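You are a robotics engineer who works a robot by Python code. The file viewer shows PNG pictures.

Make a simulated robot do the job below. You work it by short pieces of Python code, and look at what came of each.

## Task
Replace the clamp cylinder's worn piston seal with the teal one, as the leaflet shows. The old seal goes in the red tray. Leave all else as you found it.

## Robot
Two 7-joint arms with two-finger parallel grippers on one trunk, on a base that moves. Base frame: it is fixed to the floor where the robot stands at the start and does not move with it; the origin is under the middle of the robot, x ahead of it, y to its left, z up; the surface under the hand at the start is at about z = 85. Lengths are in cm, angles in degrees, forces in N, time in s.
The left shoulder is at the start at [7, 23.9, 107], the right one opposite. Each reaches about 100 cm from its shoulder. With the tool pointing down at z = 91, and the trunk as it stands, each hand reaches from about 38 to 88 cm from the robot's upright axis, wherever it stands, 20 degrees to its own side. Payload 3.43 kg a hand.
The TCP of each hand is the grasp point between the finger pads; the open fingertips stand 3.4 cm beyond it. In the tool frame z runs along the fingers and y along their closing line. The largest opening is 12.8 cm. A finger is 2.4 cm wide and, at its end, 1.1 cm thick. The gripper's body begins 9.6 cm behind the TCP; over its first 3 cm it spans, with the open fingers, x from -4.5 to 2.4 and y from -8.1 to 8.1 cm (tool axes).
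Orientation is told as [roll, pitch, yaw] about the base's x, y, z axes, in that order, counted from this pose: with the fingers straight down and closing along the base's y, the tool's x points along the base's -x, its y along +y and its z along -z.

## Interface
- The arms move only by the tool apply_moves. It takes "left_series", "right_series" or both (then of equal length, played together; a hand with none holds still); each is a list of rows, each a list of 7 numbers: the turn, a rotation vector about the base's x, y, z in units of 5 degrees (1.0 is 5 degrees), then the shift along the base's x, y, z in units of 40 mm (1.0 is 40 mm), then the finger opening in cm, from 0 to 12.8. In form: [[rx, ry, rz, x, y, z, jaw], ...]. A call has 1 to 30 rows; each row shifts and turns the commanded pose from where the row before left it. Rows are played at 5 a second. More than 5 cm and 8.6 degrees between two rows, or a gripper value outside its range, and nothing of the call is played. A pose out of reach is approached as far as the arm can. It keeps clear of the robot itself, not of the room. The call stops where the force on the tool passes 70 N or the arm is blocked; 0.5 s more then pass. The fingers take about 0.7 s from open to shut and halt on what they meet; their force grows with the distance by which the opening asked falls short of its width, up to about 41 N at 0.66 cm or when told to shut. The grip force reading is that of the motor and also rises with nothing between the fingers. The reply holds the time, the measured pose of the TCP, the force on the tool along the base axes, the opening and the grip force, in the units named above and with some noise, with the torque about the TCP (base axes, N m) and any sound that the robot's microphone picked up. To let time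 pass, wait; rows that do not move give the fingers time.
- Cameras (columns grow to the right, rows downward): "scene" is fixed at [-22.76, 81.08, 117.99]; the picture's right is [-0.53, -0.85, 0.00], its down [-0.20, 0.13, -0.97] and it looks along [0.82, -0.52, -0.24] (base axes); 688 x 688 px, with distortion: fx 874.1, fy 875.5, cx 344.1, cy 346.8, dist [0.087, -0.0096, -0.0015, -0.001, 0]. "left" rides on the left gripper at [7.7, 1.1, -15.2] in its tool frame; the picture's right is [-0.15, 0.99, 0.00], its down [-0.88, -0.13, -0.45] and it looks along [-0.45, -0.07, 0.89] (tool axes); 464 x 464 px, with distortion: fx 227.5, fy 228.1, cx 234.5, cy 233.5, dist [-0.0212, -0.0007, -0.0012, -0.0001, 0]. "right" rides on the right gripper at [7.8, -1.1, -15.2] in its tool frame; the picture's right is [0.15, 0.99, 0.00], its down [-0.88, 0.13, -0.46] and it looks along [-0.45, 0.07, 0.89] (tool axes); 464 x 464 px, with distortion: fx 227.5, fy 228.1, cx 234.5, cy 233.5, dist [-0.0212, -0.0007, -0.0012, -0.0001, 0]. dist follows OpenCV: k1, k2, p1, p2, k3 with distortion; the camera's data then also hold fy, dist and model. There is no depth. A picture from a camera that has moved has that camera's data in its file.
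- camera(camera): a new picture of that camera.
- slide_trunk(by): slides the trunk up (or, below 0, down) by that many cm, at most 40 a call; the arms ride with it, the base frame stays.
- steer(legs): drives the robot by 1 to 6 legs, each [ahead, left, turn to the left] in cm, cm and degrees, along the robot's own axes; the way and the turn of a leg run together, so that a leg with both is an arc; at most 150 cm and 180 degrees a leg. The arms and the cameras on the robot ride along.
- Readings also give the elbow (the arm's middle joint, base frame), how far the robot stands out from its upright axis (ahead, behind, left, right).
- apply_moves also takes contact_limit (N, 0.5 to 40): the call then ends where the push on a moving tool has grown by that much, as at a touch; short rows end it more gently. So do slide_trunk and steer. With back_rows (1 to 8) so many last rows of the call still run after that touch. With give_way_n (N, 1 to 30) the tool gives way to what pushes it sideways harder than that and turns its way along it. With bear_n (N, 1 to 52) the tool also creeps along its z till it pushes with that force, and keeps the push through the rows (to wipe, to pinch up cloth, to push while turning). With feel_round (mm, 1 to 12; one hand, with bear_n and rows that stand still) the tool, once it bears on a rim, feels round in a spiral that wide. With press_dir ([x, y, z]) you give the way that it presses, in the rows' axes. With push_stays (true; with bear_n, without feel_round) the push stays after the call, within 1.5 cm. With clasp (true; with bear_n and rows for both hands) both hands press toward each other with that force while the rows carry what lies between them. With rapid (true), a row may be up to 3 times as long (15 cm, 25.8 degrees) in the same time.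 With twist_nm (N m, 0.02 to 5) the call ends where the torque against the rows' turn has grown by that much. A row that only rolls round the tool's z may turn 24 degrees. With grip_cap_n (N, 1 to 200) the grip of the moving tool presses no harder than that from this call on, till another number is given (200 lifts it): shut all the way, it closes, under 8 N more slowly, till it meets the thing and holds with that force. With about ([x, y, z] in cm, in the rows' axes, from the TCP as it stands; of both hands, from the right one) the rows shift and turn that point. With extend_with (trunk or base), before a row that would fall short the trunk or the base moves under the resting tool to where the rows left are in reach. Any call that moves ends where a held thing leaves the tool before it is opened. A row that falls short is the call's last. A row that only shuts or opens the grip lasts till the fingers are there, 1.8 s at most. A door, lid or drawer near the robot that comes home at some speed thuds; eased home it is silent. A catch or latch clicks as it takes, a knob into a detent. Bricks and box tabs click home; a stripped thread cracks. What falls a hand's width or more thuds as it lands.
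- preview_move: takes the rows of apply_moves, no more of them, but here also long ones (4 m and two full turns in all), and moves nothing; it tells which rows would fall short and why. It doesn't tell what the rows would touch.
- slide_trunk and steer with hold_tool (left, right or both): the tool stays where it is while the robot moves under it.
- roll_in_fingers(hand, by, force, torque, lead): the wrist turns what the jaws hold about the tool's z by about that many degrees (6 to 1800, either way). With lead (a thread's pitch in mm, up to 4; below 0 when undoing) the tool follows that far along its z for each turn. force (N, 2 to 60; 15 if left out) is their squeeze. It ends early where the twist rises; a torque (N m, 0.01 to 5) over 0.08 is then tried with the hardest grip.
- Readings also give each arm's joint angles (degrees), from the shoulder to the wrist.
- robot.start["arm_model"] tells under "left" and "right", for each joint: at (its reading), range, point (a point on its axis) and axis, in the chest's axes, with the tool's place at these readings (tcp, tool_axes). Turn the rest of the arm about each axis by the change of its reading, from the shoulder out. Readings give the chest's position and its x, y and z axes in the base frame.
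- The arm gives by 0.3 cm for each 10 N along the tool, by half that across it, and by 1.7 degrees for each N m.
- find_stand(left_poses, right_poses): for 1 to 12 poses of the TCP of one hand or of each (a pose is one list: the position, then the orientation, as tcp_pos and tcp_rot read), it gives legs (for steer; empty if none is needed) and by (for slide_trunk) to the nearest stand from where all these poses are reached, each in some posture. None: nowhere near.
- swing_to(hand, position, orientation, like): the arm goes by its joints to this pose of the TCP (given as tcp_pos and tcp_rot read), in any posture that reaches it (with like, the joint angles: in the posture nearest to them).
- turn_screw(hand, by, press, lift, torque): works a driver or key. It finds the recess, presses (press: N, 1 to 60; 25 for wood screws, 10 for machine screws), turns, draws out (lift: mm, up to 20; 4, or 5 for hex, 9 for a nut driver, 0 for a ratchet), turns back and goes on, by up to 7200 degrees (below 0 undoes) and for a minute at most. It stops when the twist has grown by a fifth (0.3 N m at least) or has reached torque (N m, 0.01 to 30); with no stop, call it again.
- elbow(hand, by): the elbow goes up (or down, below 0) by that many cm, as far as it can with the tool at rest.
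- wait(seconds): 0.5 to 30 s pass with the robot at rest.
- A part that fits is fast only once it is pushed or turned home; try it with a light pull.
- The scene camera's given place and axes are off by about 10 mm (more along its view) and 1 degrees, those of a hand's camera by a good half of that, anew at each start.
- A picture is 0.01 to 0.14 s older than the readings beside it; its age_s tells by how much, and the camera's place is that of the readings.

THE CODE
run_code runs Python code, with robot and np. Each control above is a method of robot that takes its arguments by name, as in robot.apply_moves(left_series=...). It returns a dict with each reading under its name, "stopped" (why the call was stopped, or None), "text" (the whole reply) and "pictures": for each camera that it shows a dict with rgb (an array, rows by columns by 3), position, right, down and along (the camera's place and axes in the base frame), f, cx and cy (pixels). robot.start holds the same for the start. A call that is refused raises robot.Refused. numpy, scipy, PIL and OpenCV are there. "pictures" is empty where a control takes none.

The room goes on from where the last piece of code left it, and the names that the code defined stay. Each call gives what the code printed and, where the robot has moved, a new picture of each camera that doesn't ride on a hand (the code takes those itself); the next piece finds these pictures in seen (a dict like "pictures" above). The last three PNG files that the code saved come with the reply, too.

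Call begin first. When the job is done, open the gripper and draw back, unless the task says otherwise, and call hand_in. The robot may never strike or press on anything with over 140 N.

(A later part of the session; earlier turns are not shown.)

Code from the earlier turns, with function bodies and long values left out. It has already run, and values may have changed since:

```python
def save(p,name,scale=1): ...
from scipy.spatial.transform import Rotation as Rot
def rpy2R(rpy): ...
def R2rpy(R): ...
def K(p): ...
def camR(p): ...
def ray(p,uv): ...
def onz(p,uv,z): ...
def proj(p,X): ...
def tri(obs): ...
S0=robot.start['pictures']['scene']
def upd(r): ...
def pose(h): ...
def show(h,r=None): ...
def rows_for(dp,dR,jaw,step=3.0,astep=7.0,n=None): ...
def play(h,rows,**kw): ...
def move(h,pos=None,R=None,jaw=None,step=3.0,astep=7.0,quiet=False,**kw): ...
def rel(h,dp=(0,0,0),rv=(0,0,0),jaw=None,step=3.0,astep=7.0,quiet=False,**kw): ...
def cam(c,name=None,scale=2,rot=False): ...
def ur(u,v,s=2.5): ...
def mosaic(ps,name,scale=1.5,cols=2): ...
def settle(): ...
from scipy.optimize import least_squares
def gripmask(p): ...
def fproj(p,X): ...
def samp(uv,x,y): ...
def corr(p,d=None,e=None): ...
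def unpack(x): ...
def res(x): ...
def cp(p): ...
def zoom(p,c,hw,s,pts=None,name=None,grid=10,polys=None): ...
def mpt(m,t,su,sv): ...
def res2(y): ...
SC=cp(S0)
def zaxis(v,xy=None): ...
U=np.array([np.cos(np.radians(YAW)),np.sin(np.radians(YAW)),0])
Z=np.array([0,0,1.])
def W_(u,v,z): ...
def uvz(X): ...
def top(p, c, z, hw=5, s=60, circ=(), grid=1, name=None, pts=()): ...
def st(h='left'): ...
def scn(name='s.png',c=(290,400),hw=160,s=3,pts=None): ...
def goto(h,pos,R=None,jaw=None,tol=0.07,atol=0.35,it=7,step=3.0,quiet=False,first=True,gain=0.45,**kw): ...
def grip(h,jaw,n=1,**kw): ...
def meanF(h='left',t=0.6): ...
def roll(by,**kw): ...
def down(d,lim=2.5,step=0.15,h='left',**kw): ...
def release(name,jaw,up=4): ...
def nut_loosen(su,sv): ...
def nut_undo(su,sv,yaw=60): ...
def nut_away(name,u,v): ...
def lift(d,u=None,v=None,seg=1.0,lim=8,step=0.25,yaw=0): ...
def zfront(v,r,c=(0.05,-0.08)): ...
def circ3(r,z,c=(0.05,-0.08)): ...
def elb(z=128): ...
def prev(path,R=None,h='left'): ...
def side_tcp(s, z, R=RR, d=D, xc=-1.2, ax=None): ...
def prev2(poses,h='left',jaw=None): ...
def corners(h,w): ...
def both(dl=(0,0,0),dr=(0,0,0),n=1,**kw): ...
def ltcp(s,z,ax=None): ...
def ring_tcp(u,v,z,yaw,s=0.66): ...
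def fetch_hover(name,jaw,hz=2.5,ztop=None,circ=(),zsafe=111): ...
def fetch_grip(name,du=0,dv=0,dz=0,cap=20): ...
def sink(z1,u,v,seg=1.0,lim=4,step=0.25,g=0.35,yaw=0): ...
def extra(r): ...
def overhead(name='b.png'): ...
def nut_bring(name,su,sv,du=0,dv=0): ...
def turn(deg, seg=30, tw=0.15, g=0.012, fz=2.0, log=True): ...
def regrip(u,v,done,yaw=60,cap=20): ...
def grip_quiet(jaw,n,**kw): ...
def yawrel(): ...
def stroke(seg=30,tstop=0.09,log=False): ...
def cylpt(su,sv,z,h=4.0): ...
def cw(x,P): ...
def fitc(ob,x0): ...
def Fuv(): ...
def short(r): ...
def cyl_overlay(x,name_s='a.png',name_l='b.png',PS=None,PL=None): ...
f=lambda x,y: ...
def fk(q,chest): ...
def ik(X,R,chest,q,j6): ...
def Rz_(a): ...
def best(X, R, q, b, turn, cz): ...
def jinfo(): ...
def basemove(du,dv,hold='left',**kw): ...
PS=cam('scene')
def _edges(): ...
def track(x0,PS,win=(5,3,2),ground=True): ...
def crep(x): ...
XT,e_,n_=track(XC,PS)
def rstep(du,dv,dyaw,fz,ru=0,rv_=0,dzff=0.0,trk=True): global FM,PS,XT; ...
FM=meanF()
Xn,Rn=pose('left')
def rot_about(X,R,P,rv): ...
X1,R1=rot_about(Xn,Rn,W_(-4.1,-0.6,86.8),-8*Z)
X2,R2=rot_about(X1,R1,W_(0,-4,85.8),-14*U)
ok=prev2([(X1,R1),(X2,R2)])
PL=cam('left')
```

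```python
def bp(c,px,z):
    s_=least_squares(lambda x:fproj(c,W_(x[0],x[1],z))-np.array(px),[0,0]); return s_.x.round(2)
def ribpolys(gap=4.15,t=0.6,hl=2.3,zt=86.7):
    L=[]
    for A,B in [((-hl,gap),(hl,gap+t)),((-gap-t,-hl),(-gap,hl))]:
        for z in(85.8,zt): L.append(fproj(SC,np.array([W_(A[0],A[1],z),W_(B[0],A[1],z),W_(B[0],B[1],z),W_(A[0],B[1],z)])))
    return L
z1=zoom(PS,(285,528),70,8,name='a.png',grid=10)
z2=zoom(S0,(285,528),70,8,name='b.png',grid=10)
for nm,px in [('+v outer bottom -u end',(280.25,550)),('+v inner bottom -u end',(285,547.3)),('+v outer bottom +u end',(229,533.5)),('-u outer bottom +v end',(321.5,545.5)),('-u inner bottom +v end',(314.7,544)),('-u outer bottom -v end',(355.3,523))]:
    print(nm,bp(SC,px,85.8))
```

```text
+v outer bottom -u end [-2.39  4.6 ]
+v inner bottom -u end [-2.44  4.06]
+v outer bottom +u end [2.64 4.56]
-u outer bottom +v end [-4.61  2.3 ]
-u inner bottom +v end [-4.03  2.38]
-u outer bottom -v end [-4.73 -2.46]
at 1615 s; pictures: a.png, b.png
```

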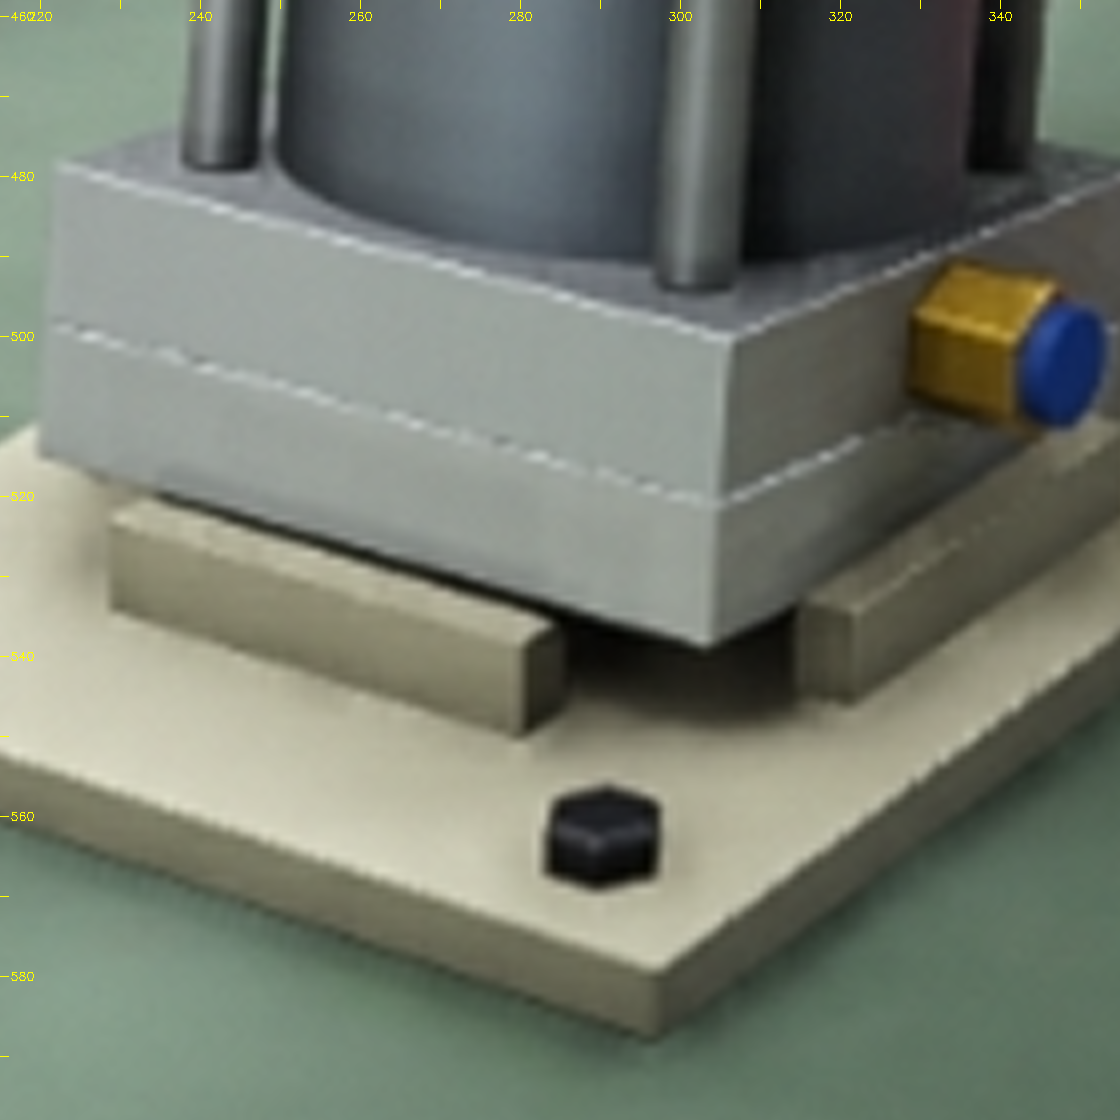

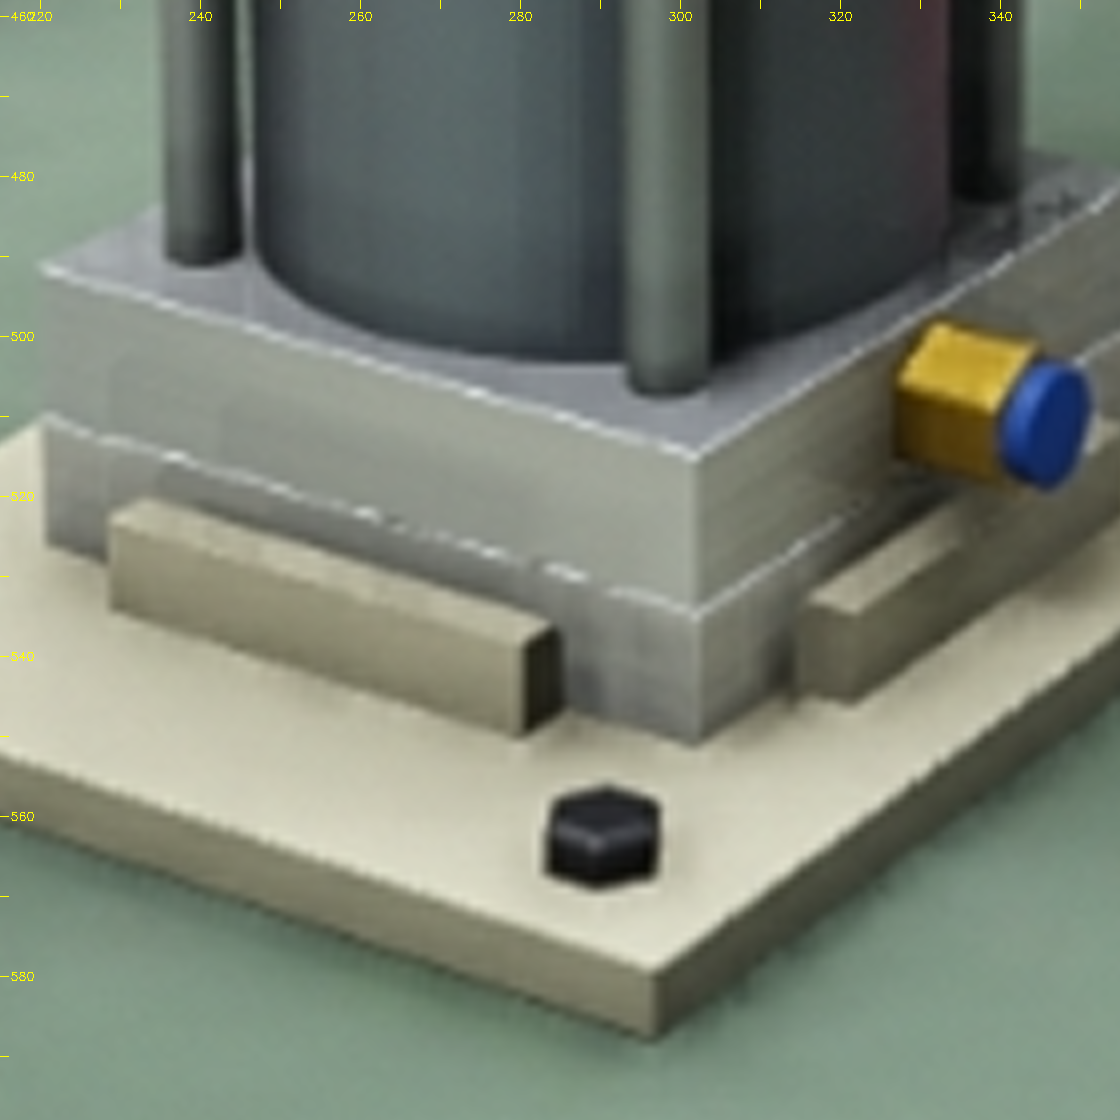

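```python
for i in range(4):
    if rstep(0.0,0.0,0.0,-12,ru=-1.2,rv_=0.0,dzff=0.0): print('halt'); break
    if XT[4]<-0.1: break
jinfo(); PL=cam('left'); cyl_overlay(XT,PS=PS,PL=PL); z1=zoom(PS,(285,528),70,8,name='c.png',grid=10)
```

```text
uvz [ -2.88   0.37 105.43] rot -0.6 5.4 104.4 Fuvz [ 4.2  3.5 -8.9] T [ 0.47 -0.44 -0.03] w 1.19 gf 41.1 stop None t 1616.4
   F [ 4.   4.  -7.9] e 0.23 cyl [ 8.01 -0.08  2.08  0.08  0.18 86.39] corners {(-1, -1): [-3.77, -3.92, 85.81], (-1, 1): [-4.06, 3.99, 86.93], (1, -1): [4.22, -3.64, 85.84], (1, 1): [3.93, 4.28, 86.96]} nut [ -2.83   0.54 103.31]
uvz [ -2.85   0.45 105.43] rot -0.4 6.8 104.4 Fuvz [ 3.4  3.3 -8.6] T [ 0.44 -0.55 -0.02] w 1.2 gf 41.3 stop None t 1617.9
   F [ 2.7  3.3 -7.9] e 0.28 cyl [ 8.05 -0.09  2.28  0.07  0.24 86.39] corners {(-1, -1): [-3.77, -3.88, 85.81], (-1, 1): [-4.09, 4.03, 86.93], (1, -1): [4.23, -3.56, 85.85], (1, 1): [3.91, 4.35, 86.97]} nut [ -2.84   0.58 103.31]
uvz [ -2.93   0.45 105.42] rot -0.2 7.6 104.4 Fuvz [  3.4   2.8 -10.5] T [ 0.48 -0.53 -0.06] w 1.2 gf 40.6 stop None t 1619.1
   F [  2.4   2.9 -10.3] e 0.26 cyl [ 8.   -0.02  2.2   0.07  0.22 86.38] corners {(-1, -1): [-3.78, -3.89, 85.81], (-1, 1): [-4.08, 4.02, 86.92], (1, -1): [4.22, -3.59, 85.84], (1, 1): [3.91, 4.33, 86.95]} nut [ -2.82   0.58 103.3 ]
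uvz [ -2.76   0.71 105.44] rot 0.2 9.1 104.4 Fuvz [  3.1   2.7 -12.1] T [ 0.37 -0.6  -0.04] w 1.24 gf 41.4 stop None t 1620.7
   F [  3.7   2.4 -12.3] e 0.28 cyl [ 7.9  -0.08  2.22  0.07  0.21 86.38] corners {(-1, -1): [-3.77, -3.9, 85.81], (-1, 1): [-4.08, 4.02, 86.91], (1, -1): [4.23, -3.59, 85.85], (1, 1): [3.92, 4.33, 86.95]} nut [ -2.84   0.61 103.3 ]
q [-29.6, 111.9, 63.9, 129.2, 124.1, -91.8, -171.8] elb [10.19, 76.97, 120.57] base [-7.95, 13.91, -0.2] chest [-6.92, 14.37, 105.11]
at 1621 s; pictures: scene, a.png, b.png, c.png
```

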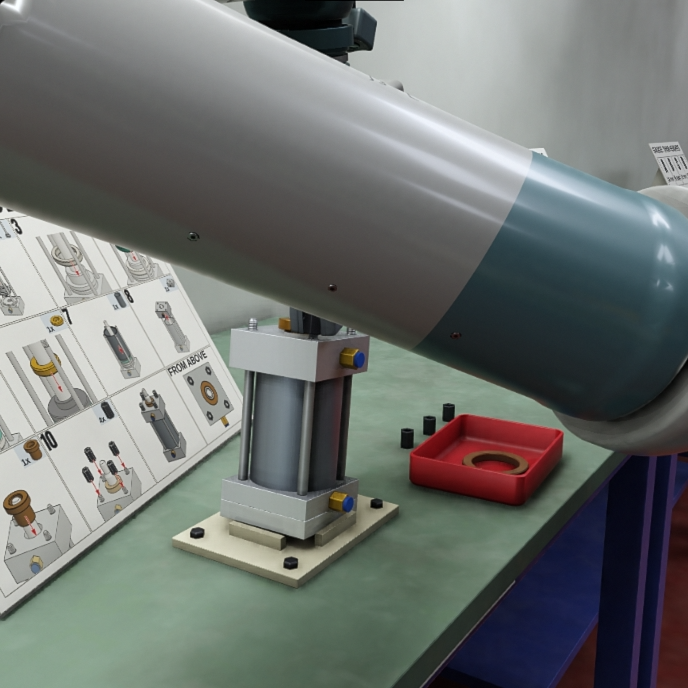

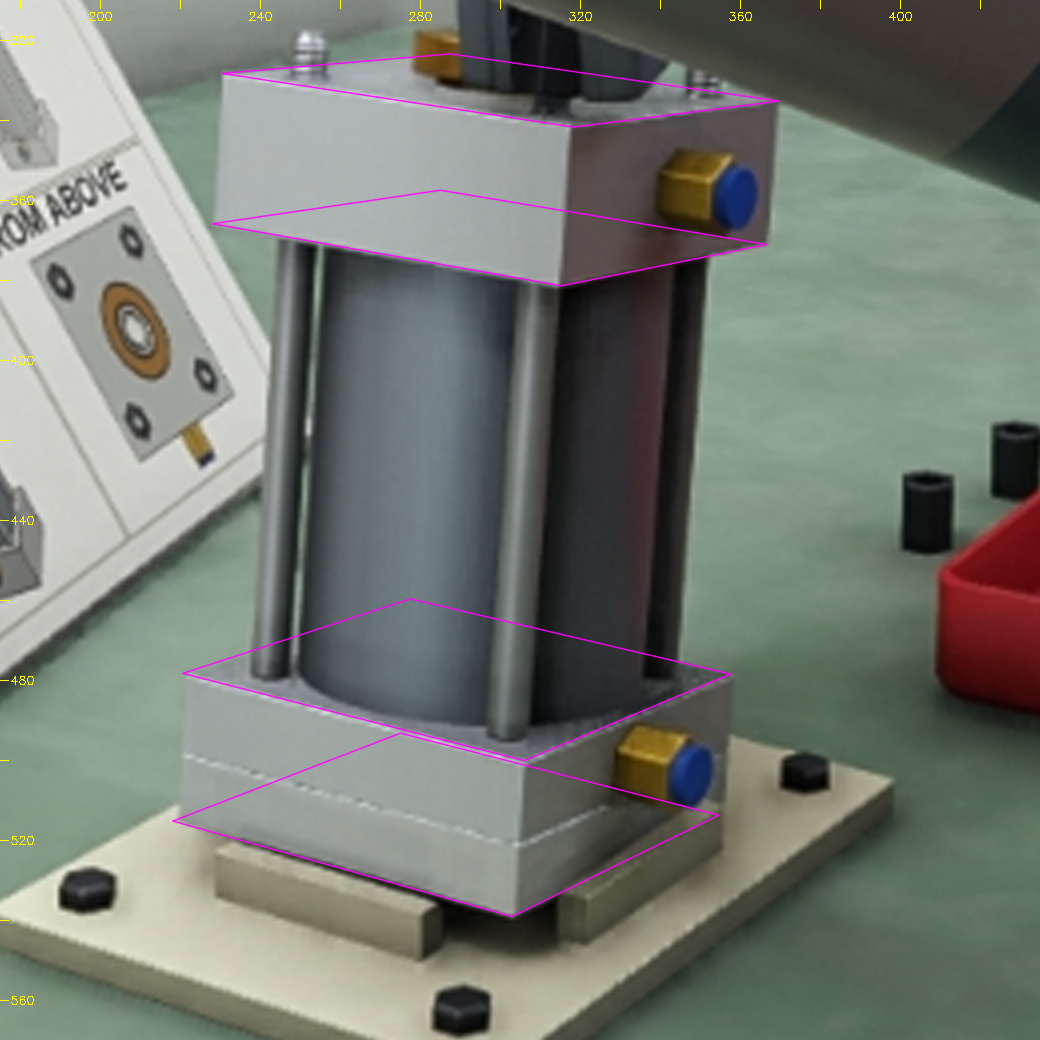

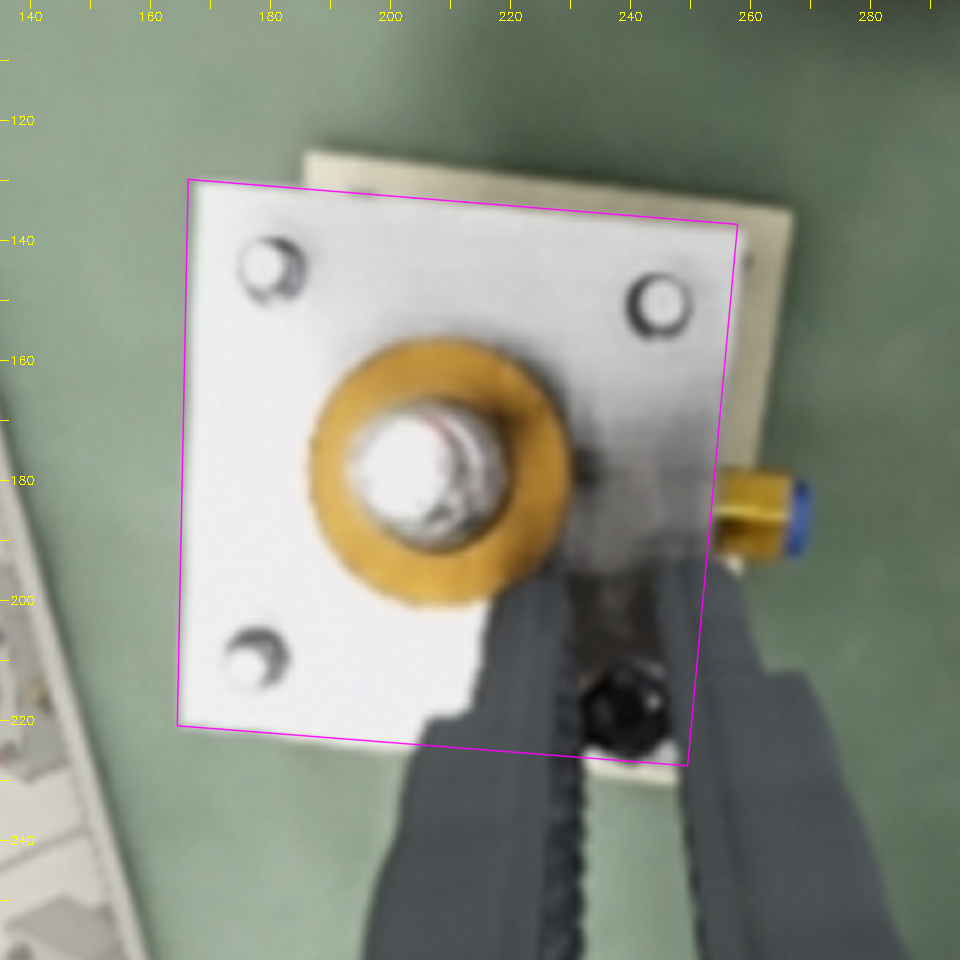

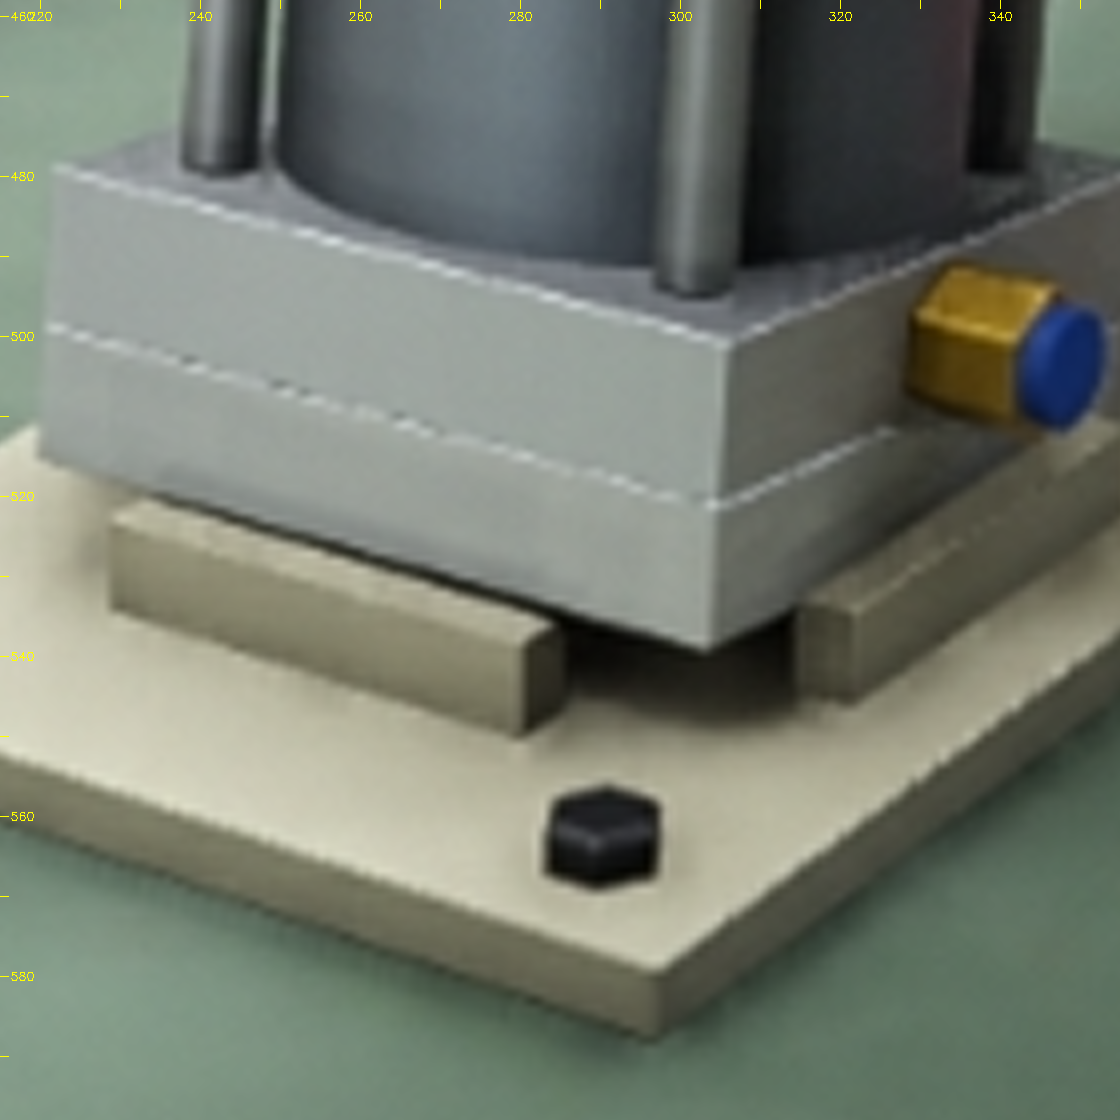

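```python
for i in range(3):
    if rstep(0.0,0.0,0.5,0,ru=1.2,rv_=-0.3,dzff=0.0): print('halt'); break
for i in range(5):
    if rstep(0.0,0.15,0.5,0,ru=0.3,rv_=0.0,dzff=-0.035): print('halt'); break
    if FM[1]<-1.5: print('resting'); break
jinfo(); PL=cam('left'); cyl_overlay(XT,PS=PS,PL=PL); z1=zoom(PS,(285,528),70,8,name='c.png',grid=10)
```

```text
uvz [ -2.72   0.53 105.39] rot -0.1 8.7 105.0 Fuvz [ 4.4  0.9 -8.3] T [ 0.08 -0.54 -0.08] w 1.22 gf 41.0 stop None t 1622.2
   F [ 4.   1.4 -7.5] e 0.22 cyl [ 8.02 -0.08  2.09  0.09  0.15 86.38] corners {(-1, -1): [-3.76, -3.96, 85.81], (-1, 1): [-4.05, 3.96, 86.92], (1, -1): [4.24, -3.67, 85.84], (1, 1): [3.95, 4.25, 86.96]} nut [ -2.81   0.51 103.3 ]
uvz [ -2.86   0.43 105.49] rot -0.6 8.0 105.3 Fuvz [ 4.6  2.7 -3.1] T [-0.04 -0.53 -0.05] w 1.22 gf 41.1 stop None t 1623.5
   F [ 4.6  1.9 -3.2] e 0.2 cyl [ 8.07 -0.12  2.14  0.1   0.15 86.39] corners {(-1, -1): [-3.75, -3.95, 85.81], (-1, 1): [-4.05, 3.96, 86.94], (1, -1): [4.25, -3.66, 85.85], (1, 1): [3.95, 4.26, 86.97]} nut [ -2.82   0.5  103.31]
uvz [ -2.82   0.33 105.45] rot -1.2 7.1 105.8 Fuvz [ 5.5  1.3 -3.7] T [-0.06 -0.3  -0.04] w 1.21 gf 40.8 stop None t 1624.8
   F [ 4.9  1.8 -3. ] e 0.22 cyl [ 8.25 -0.14  2.12  0.09  0.15 86.4 ] corners {(-1, -1): [-3.76, -3.96, 85.81], (-1, 1): [-4.05, 3.96, 86.96], (1, -1): [4.24, -3.66, 85.85], (1, 1): [3.94, 4.25, 87.0]} nut [ -2.83   0.44 103.32]
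uvz [ -2.97   0.52 105.47] rot -1.2 6.8 106.2 Fuvz [ 5.5  1.6 -3.2] T [-0.12 -0.51 -0.05] w 1.21 gf 41.0 stop None t 1626.2
   F [ 5.2  0.8 -2.5] e 0.25 cyl [ 8.01 -0.07  2.2   0.06  0.22 86.39] corners {(-1, -1): [-3.78, -3.89, 85.81], (-1, 1): [-4.09, 4.03, 86.93], (1, -1): [4.21, -3.58, 85.85], (1, 1): [3.91, 4.33, 86.96]} nut [ -2.84   0.59 103.31]
uvz [ -2.75   0.57 105.36] rot -1.3 6.3 106.5 Fuvz [ 4.4  0.5 -2.9] T [-0.14 -0.37 -0.04] w 1.21 gf 40.8 stop None t 1627.5
   F [ 4.2  1.2 -1.6] e 0.32 cyl [ 7.75 -0.1   2.23  0.06  0.26 86.37] corners {(-1, -1): [-3.78, -3.86, 85.81], (-1, 1): [-4.09, 4.06, 86.89], (1, -1): [4.22, -3.55, 85.84], (1, 1): [3.91, 4.37, 86.92]} nut [ -2.85   0.69 103.28]
uvz [ -2.8    0.69 105.46] rot -1.4 6.0 107.2 Fuvz [ 3.4  0.1 -0.2] T [-0.17 -0.3  -0.05] w 1.21 gf 41.3 stop None t 1628.8
   F [ 3.2  0.4 -0.1] e 0.25 cyl [ 7.   -0.22  1.85  0.1   0.18 86.32] corners {(-1, -1): [-3.77, -3.92, 85.81], (-1, 1): [-4.03, 4.02, 86.79], (1, -1): [4.23, -3.66, 85.86], (1, 1): [3.97, 4.27, 86.83]} nut [ -2.85   0.85 103.23]
uvz [ -2.91   0.94 105.34] rot -1.4 5.8 107.9 Fuvz [ 5.1  0.1 -0.5] T [-0.16 -0.35 -0.04] w 1.2 gf 41.2 stop None t 1630.2
   F [4.5 1.  0.2] e 0.26 cyl [ 6.16 -0.11  1.15  0.09  0.01 86.25] corners {(-1, -1): [-3.83, -4.05, 85.81], (-1, 1): [-3.99, 3.91, 86.67], (1, -1): [4.17, -3.89, 85.83], (1, 1): [4.01, 4.07, 86.69]} nut [ -2.8    0.97 103.15]
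uvz [ -2.96   0.93 105.27] rot -1.3 5.5 108.4 Fuvz [ 3.3 -1.1 -2.7] T [-0.27 -0.32 -0.02] w 1.2 gf 41.4 stop None t 1631.4
   F [ 3.4 -0.3 -2.8] e 0.27 cyl [ 5.51 -0.2   0.95  0.13 -0.08 86.21] corners {(-1, -1): [-3.81, -4.12, 85.81], (-1, 1): [-3.94, 3.84, 86.58], (1, -1): [4.19, -3.99, 85.84], (1, 1): [4.06, 3.97, 86.61]} nut [ -2.79   1.09 103.09]
q [-28.7, 114.0, 62.2, 129.5, 123.3, -93.3, -166.9] elb [10.86, 76.1, 122.29] base [-7.95, 13.91, -0.2] chest [-6.91, 14.23, 105.22]
at 1631 s; pictures: scene, a.png, b.png, c.png
```

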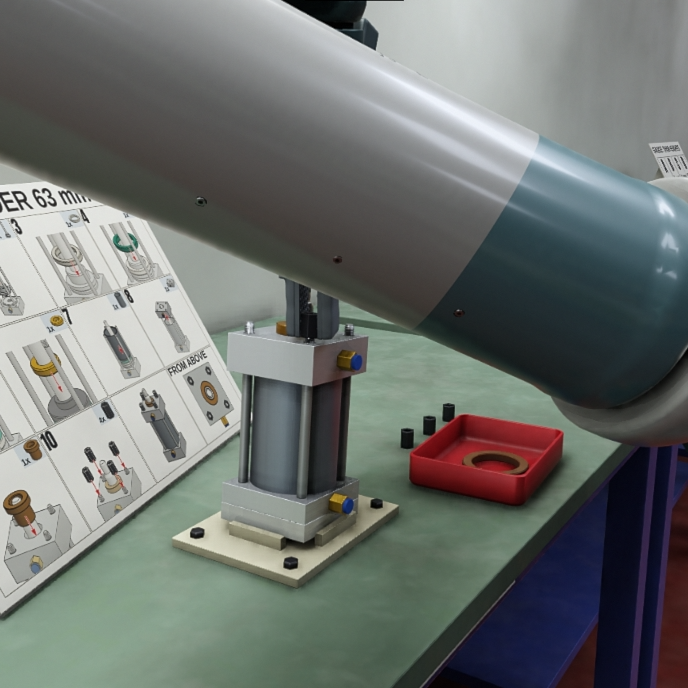

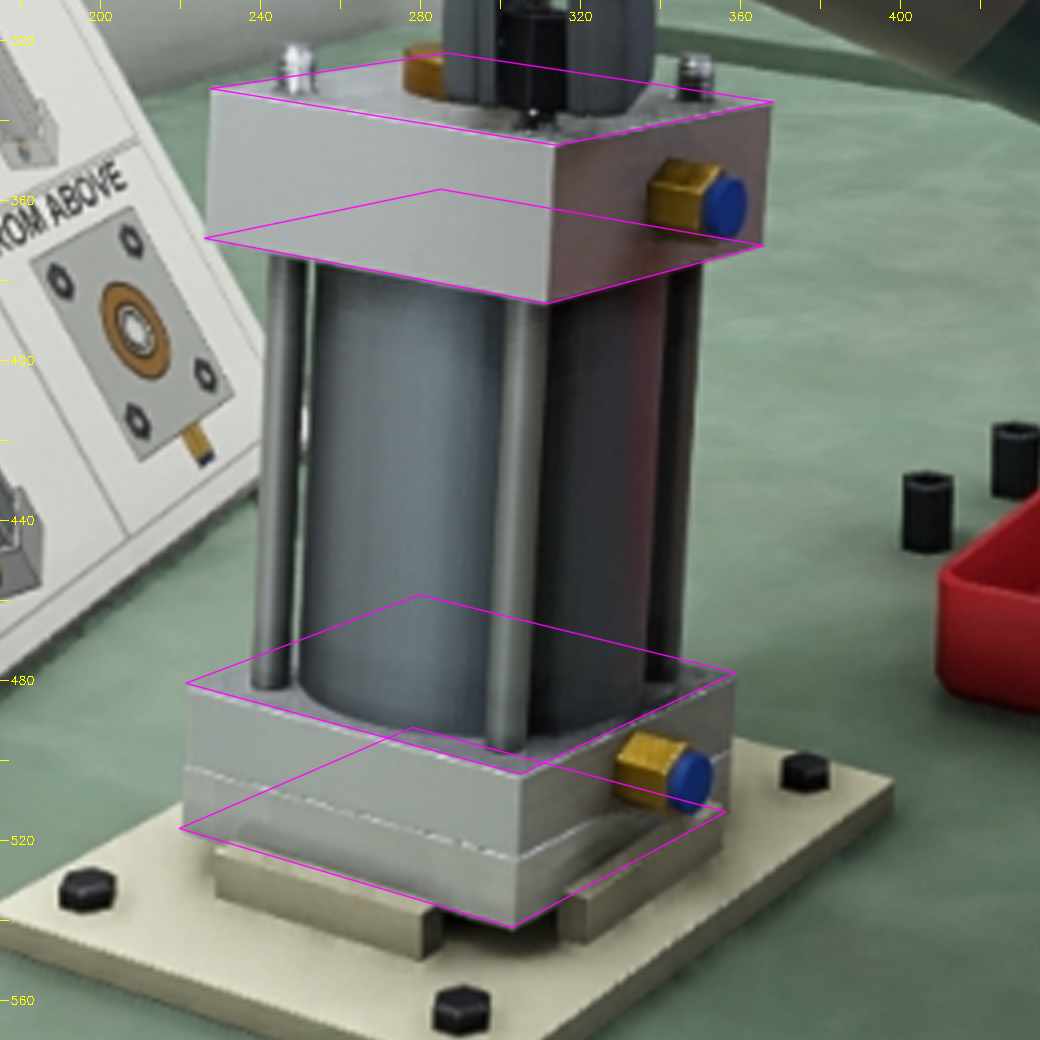

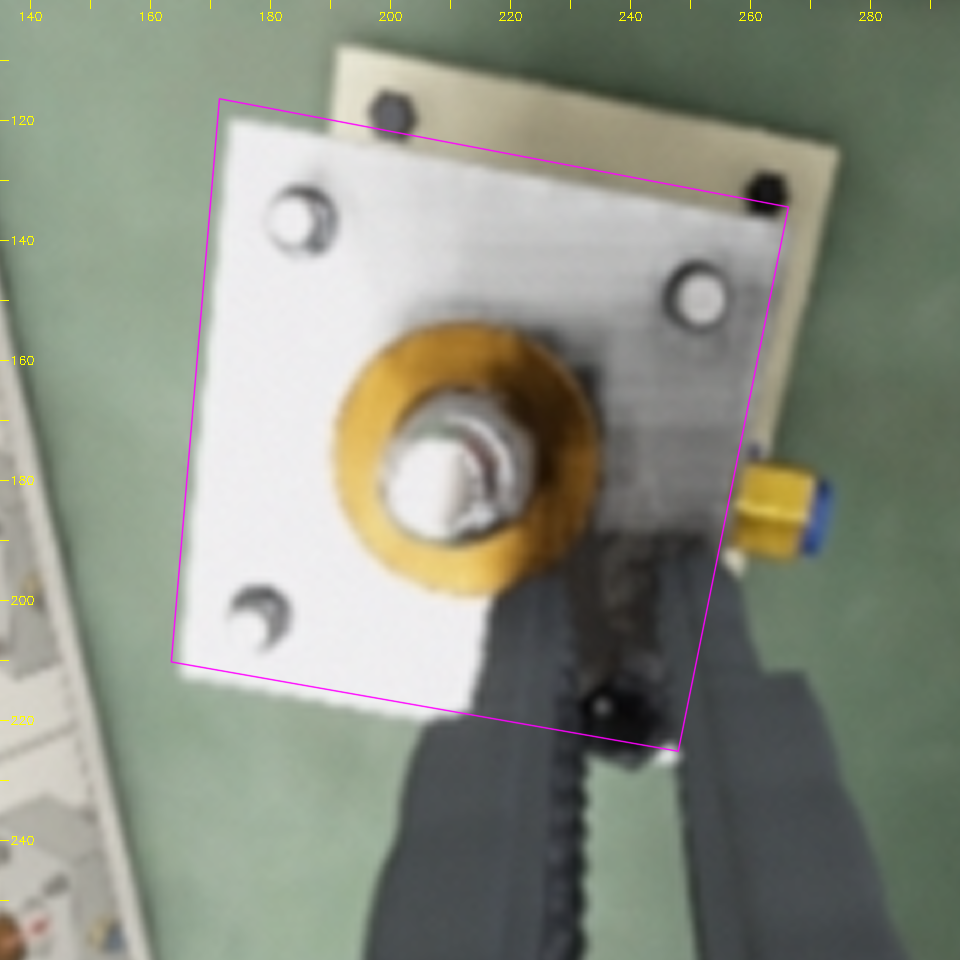

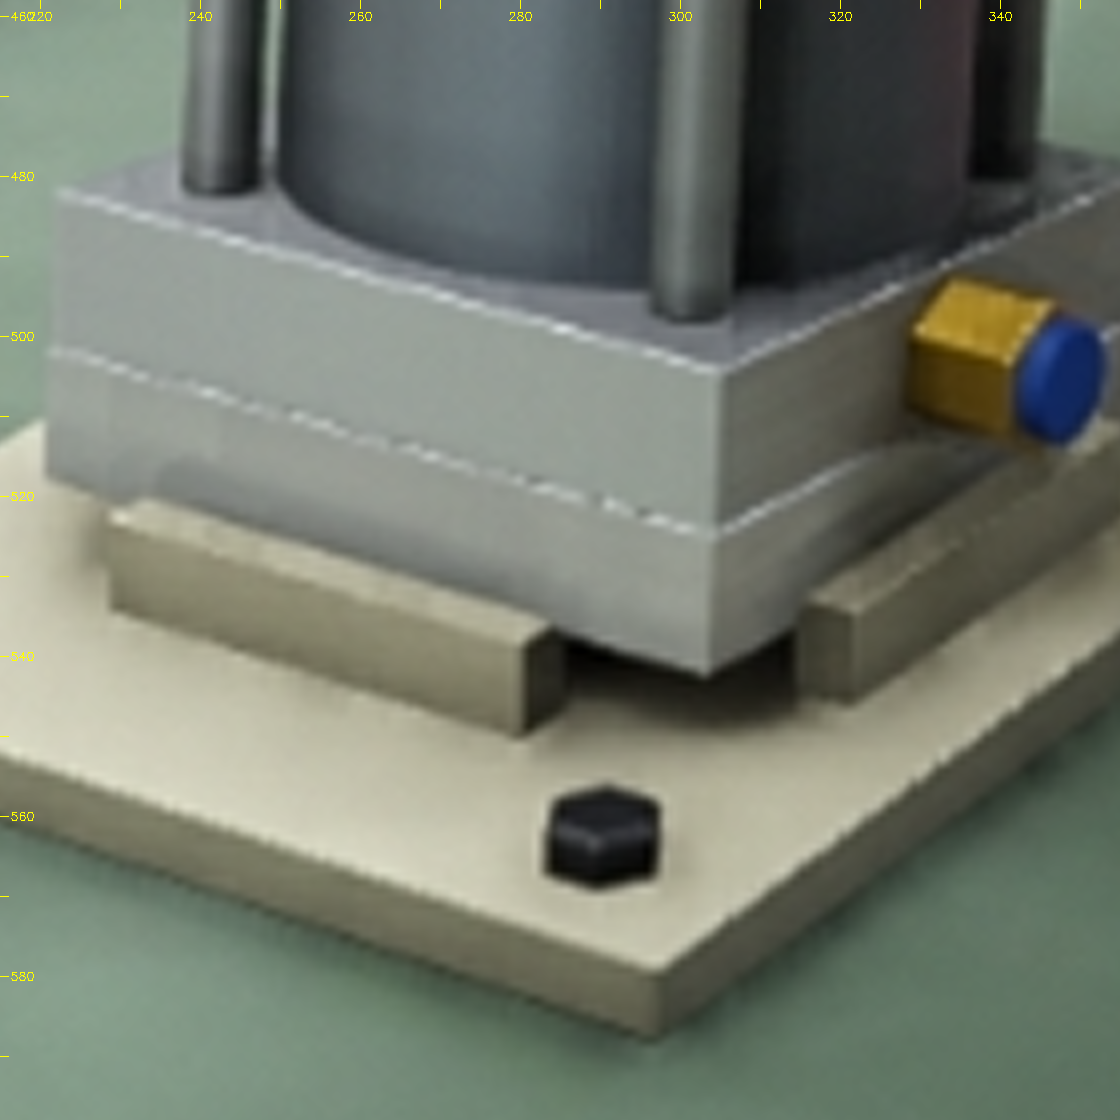

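```python
for i in range(10):
    if XT[0]<0.1: print('flat'); break
    dv_=min(0.28,max(0.1,(XT[0]+0.3)*0.29))
    if rstep(0.02,dv_,0.3,1,ru=0.2,rv_=-0.1,dzff=-0.38*dv_): print('halt'); break
    if FM[1]<-5: print('pushing'); break
jinfo(); PL=cam('left'); cyl_overlay(XT,PS=PS,PL=PL); z1=zoom(PS,(285,528),70,8,name='c.png',grid=10)
```

```text
uvz [ -2.79   1.34 105.24] rot -1.3 5.4 108.5 Fuvz [ 4.6  1.7 -0.9] T [-0.16 -0.19 -0.05] w 1.2 gf 40.5 stop None t 1632.8
   F [ 4.7  1.9 -1.2] e 0.51 cyl [ 3.39 -0.44  0.43  0.31 -0.5  86.07] corners {(-1, -1): [-3.66, -4.52, 85.8], (-1, 1): [-3.72, 3.47, 86.27], (1, -1): [4.34, -4.46, 85.86], (1, 1): [4.28, 3.53, 86.33]} nut [ -2.66   1.31 102.88]
uvz [ -2.93   1.62 105.18] rot -1.2 5.5 108.8 Fuvz [ 5.   1.9 -0.2] T [-0.25 -0.17 -0.03] w 1.2 gf 41.1 stop None t 1634.3
   F [ 4.8  2.  -0.2] e 0.49 cyl [ 1.41 -1.13  0.35  0.62 -0.97 85.97] corners {(-1, -1): [-3.36, -5.0, 85.79], (-1, 1): [-3.41, 3.0, 85.99], (1, -1): [4.64, -4.95, 85.95], (1, 1): [4.59, 3.05, 86.15]} nut [ -2.55   1.42 102.67]
uvz [ -2.78   1.88 104.97] rot -1.3 4.9 109.1 Fuvz [4.7 3.  1.8] T [-0.27  0.    0.01] w 1.21 gf 41.0 stop None t 1635.6
   F [4.3 2.7 2. ] e 0.47 cyl [ 0.25 -1.06 -0.11  0.7  -1.19 85.87] corners {(-1, -1): [-3.31, -5.19, 85.78], (-1, 1): [-3.29, 2.81, 85.81], (1, -1): [4.69, -5.2, 85.92], (1, 1): [4.71, 2.8, 85.96]} nut [ -2.43   1.56 102.52]
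uvz [ -2.88   1.98 104.82] rot -1.3 4.9 109.6 Fuvz [2.9 2.7 2.8] T [-0.21  0.05 -0.01] w 1.21 gf 41.4 stop None t 1636.9
   F [3.3 2.9 2.7] e 0.56 cyl [-0.61 -1.37 -0.04  0.72 -1.19 85.9 ] corners {(-1, -1): [-3.28, -5.19, 85.84], (-1, 1): [-3.27, 2.81, 85.76], (1, -1): [4.72, -5.19, 86.04], (1, 1): [4.73, 2.81, 85.95]} nut [ -2.5    1.81 102.49]
flat
q [-28.3, 112.8, 61.4, 129.8, 123.0, -94.5, -166.5] elb [10.37, 76.52, 121.44] base [-7.95, 13.91, -0.2] chest [-6.97, 14.24, 105.23]
at 1637 s; pictures: scene, a.png, b.png, c.png
```

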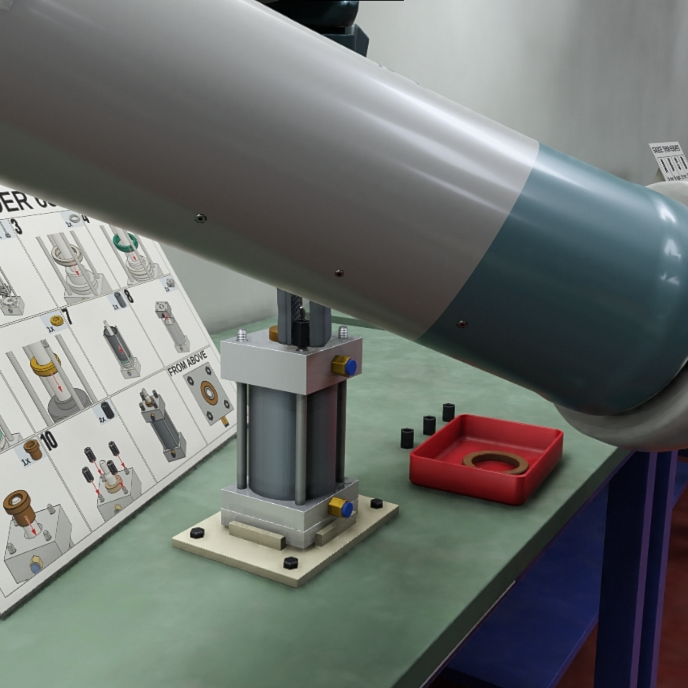

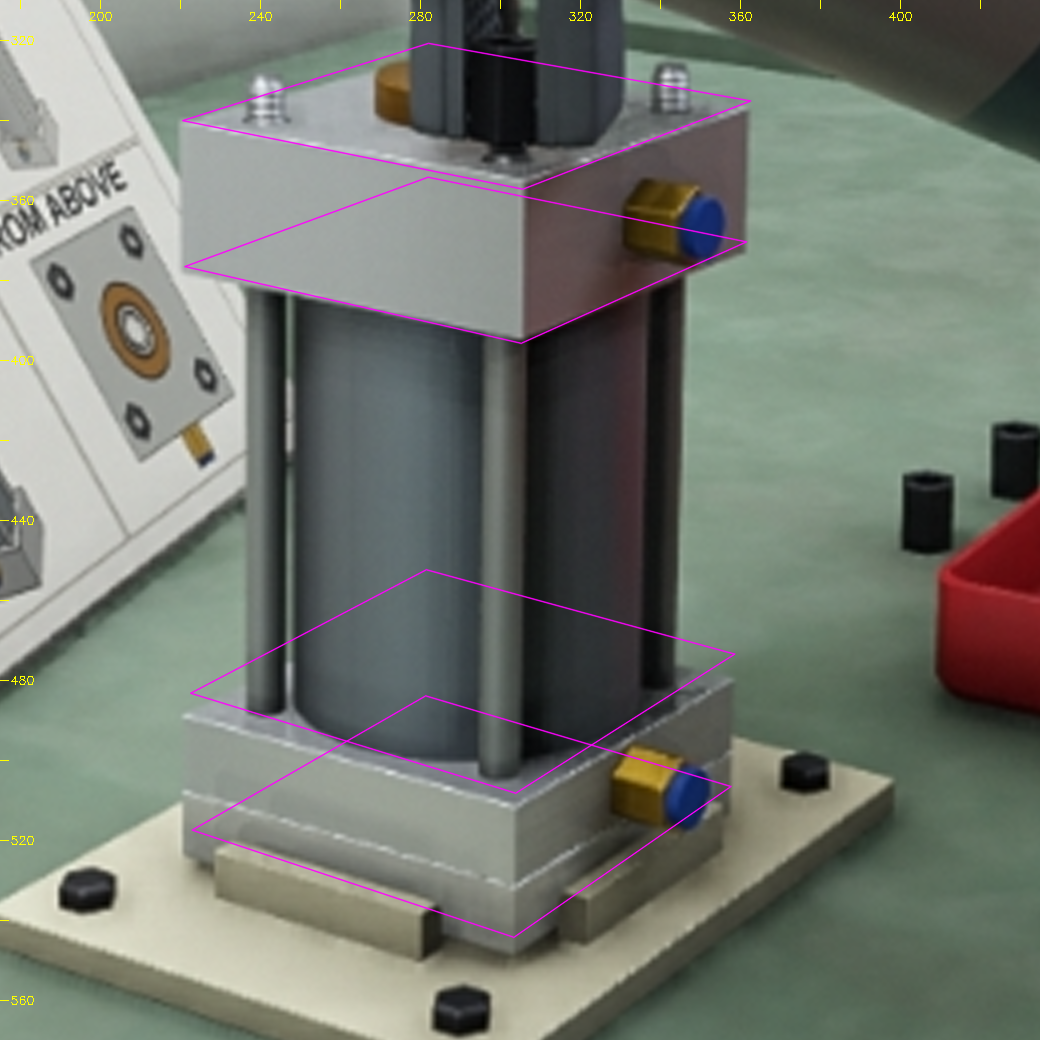

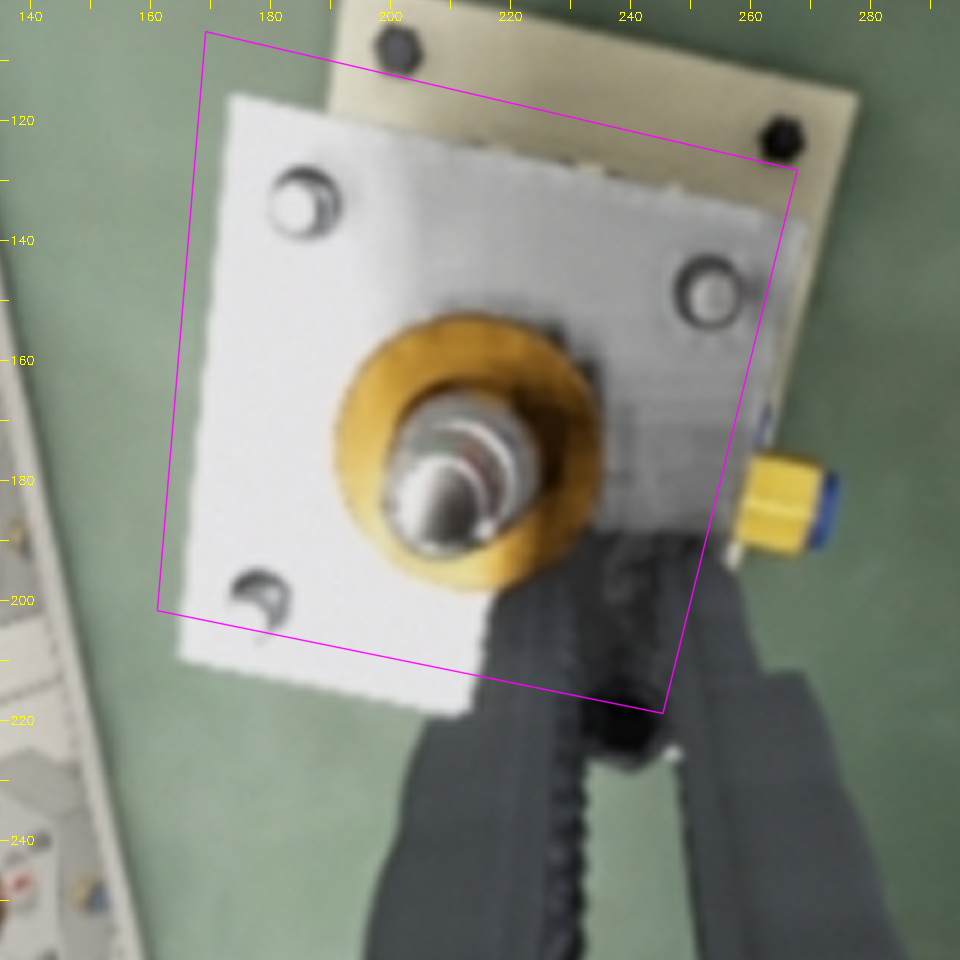

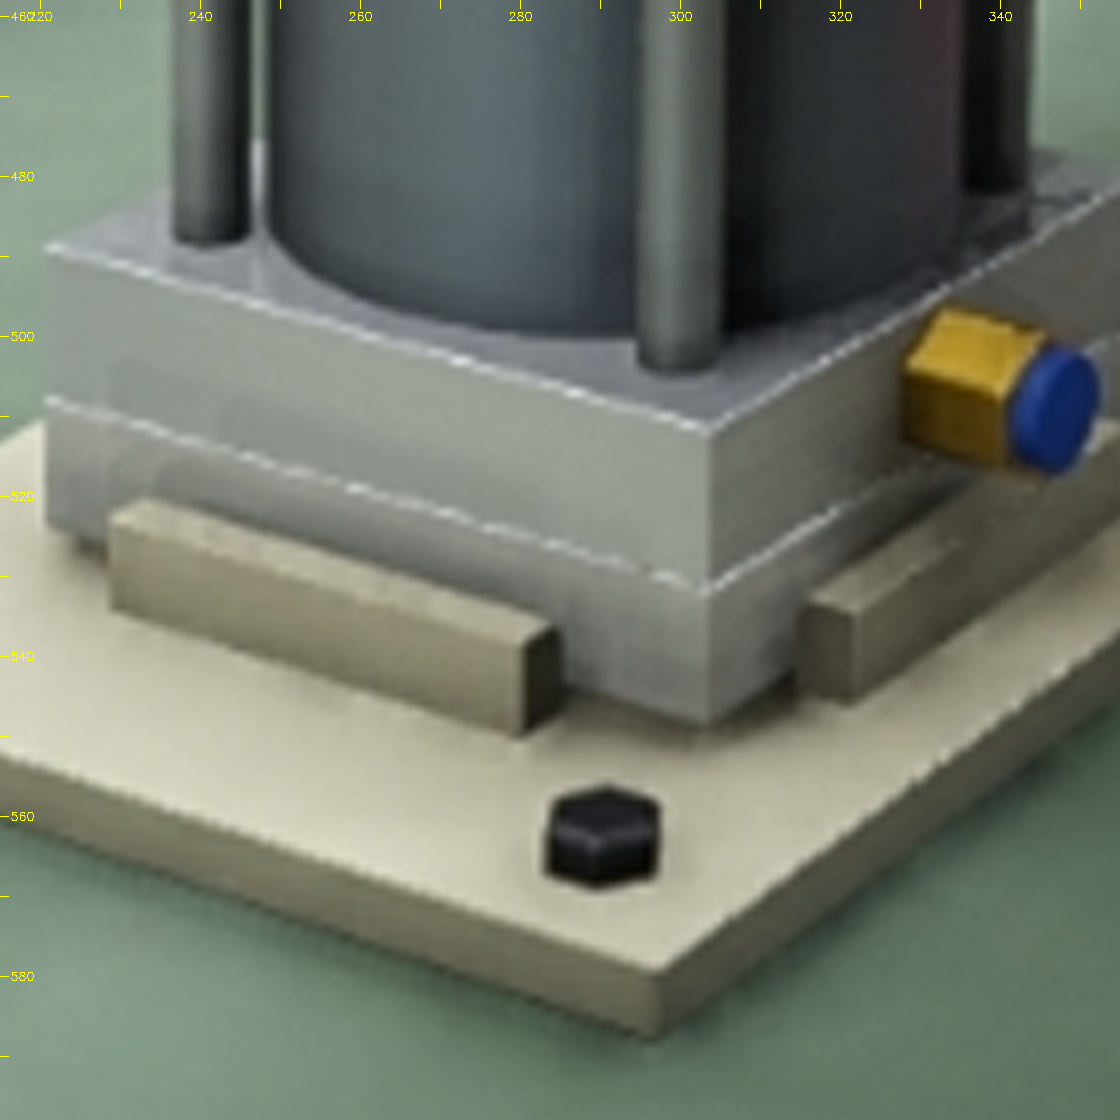

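```python
for i in range(7):
    if rstep(0.012*FM[0],0.17,0.3,2,ru=0.4,rv_=0.2,dzff=-0.06,trk=False): print('halt'); break
    print(FM.round(1))
    if FM[1]<-1.5: print('pushing'); break
jinfo(); PS=cam('scene'); z1=zoom(PS,(285,528),70,8,name='c.png',grid=10); z1=zoom(PS,(295,380),90,6,name='b.png',grid=10)
```

```text
uvz [ -2.82   2.25 104.78] rot -1.1 5.0 109.8 Fuvz [2.5 2.1 0.2] T [-0.28  0.13  0.  ] w 1.21 gf 40.9 stop None t 1638.2
[2.4 2.1 0. ]
uvz [ -2.77   2.35 104.69] rot -1.1 4.0 110.1 Fuvz [0.9 2.1 0.1] T [-0.21  0.19  0.02] w 1.21 gf 41.4 stop None t 1639.6
[1.3 3.  0.4]
uvz [ -2.77   2.5  104.62] rot -0.8 3.4 110.6 Fuvz [4.1 2.4 3.1] T [-0.3   0.12 -0.03] w 1.21 gf 41.4 stop None t 1640.8
[3.2 1.9 2.7]
uvz [ -2.77   2.5  104.62] rot -0.8 3.4 110.6 Fuvz [ 2.6 -1.1  2.6] T [-0.25  0.16  0.02] w 1.21 gf 41.0 stop None t 1641.8
[ 3.4 -0.3  3.7]
uvz [ -2.77   2.49 104.61] rot -0.9 3.0 111.0 Fuvz [ 0.1 -4.6  2.8] T [-0.4   0.2  -0.01] w 1.21 gf 41.3 stop None t 1643.0
[ 1.1 -4.5  2.5]
pushing
q [-28.2, 113.2, 60.4, 129.3, 123.2, -95.7, -165.6] elb [10.27, 76.32, 121.31] base [-7.95, 13.91, -0.2] chest [-6.99, 14.2, 105.23]
at 1643 s; pictures: scene, c.png, b.png
```

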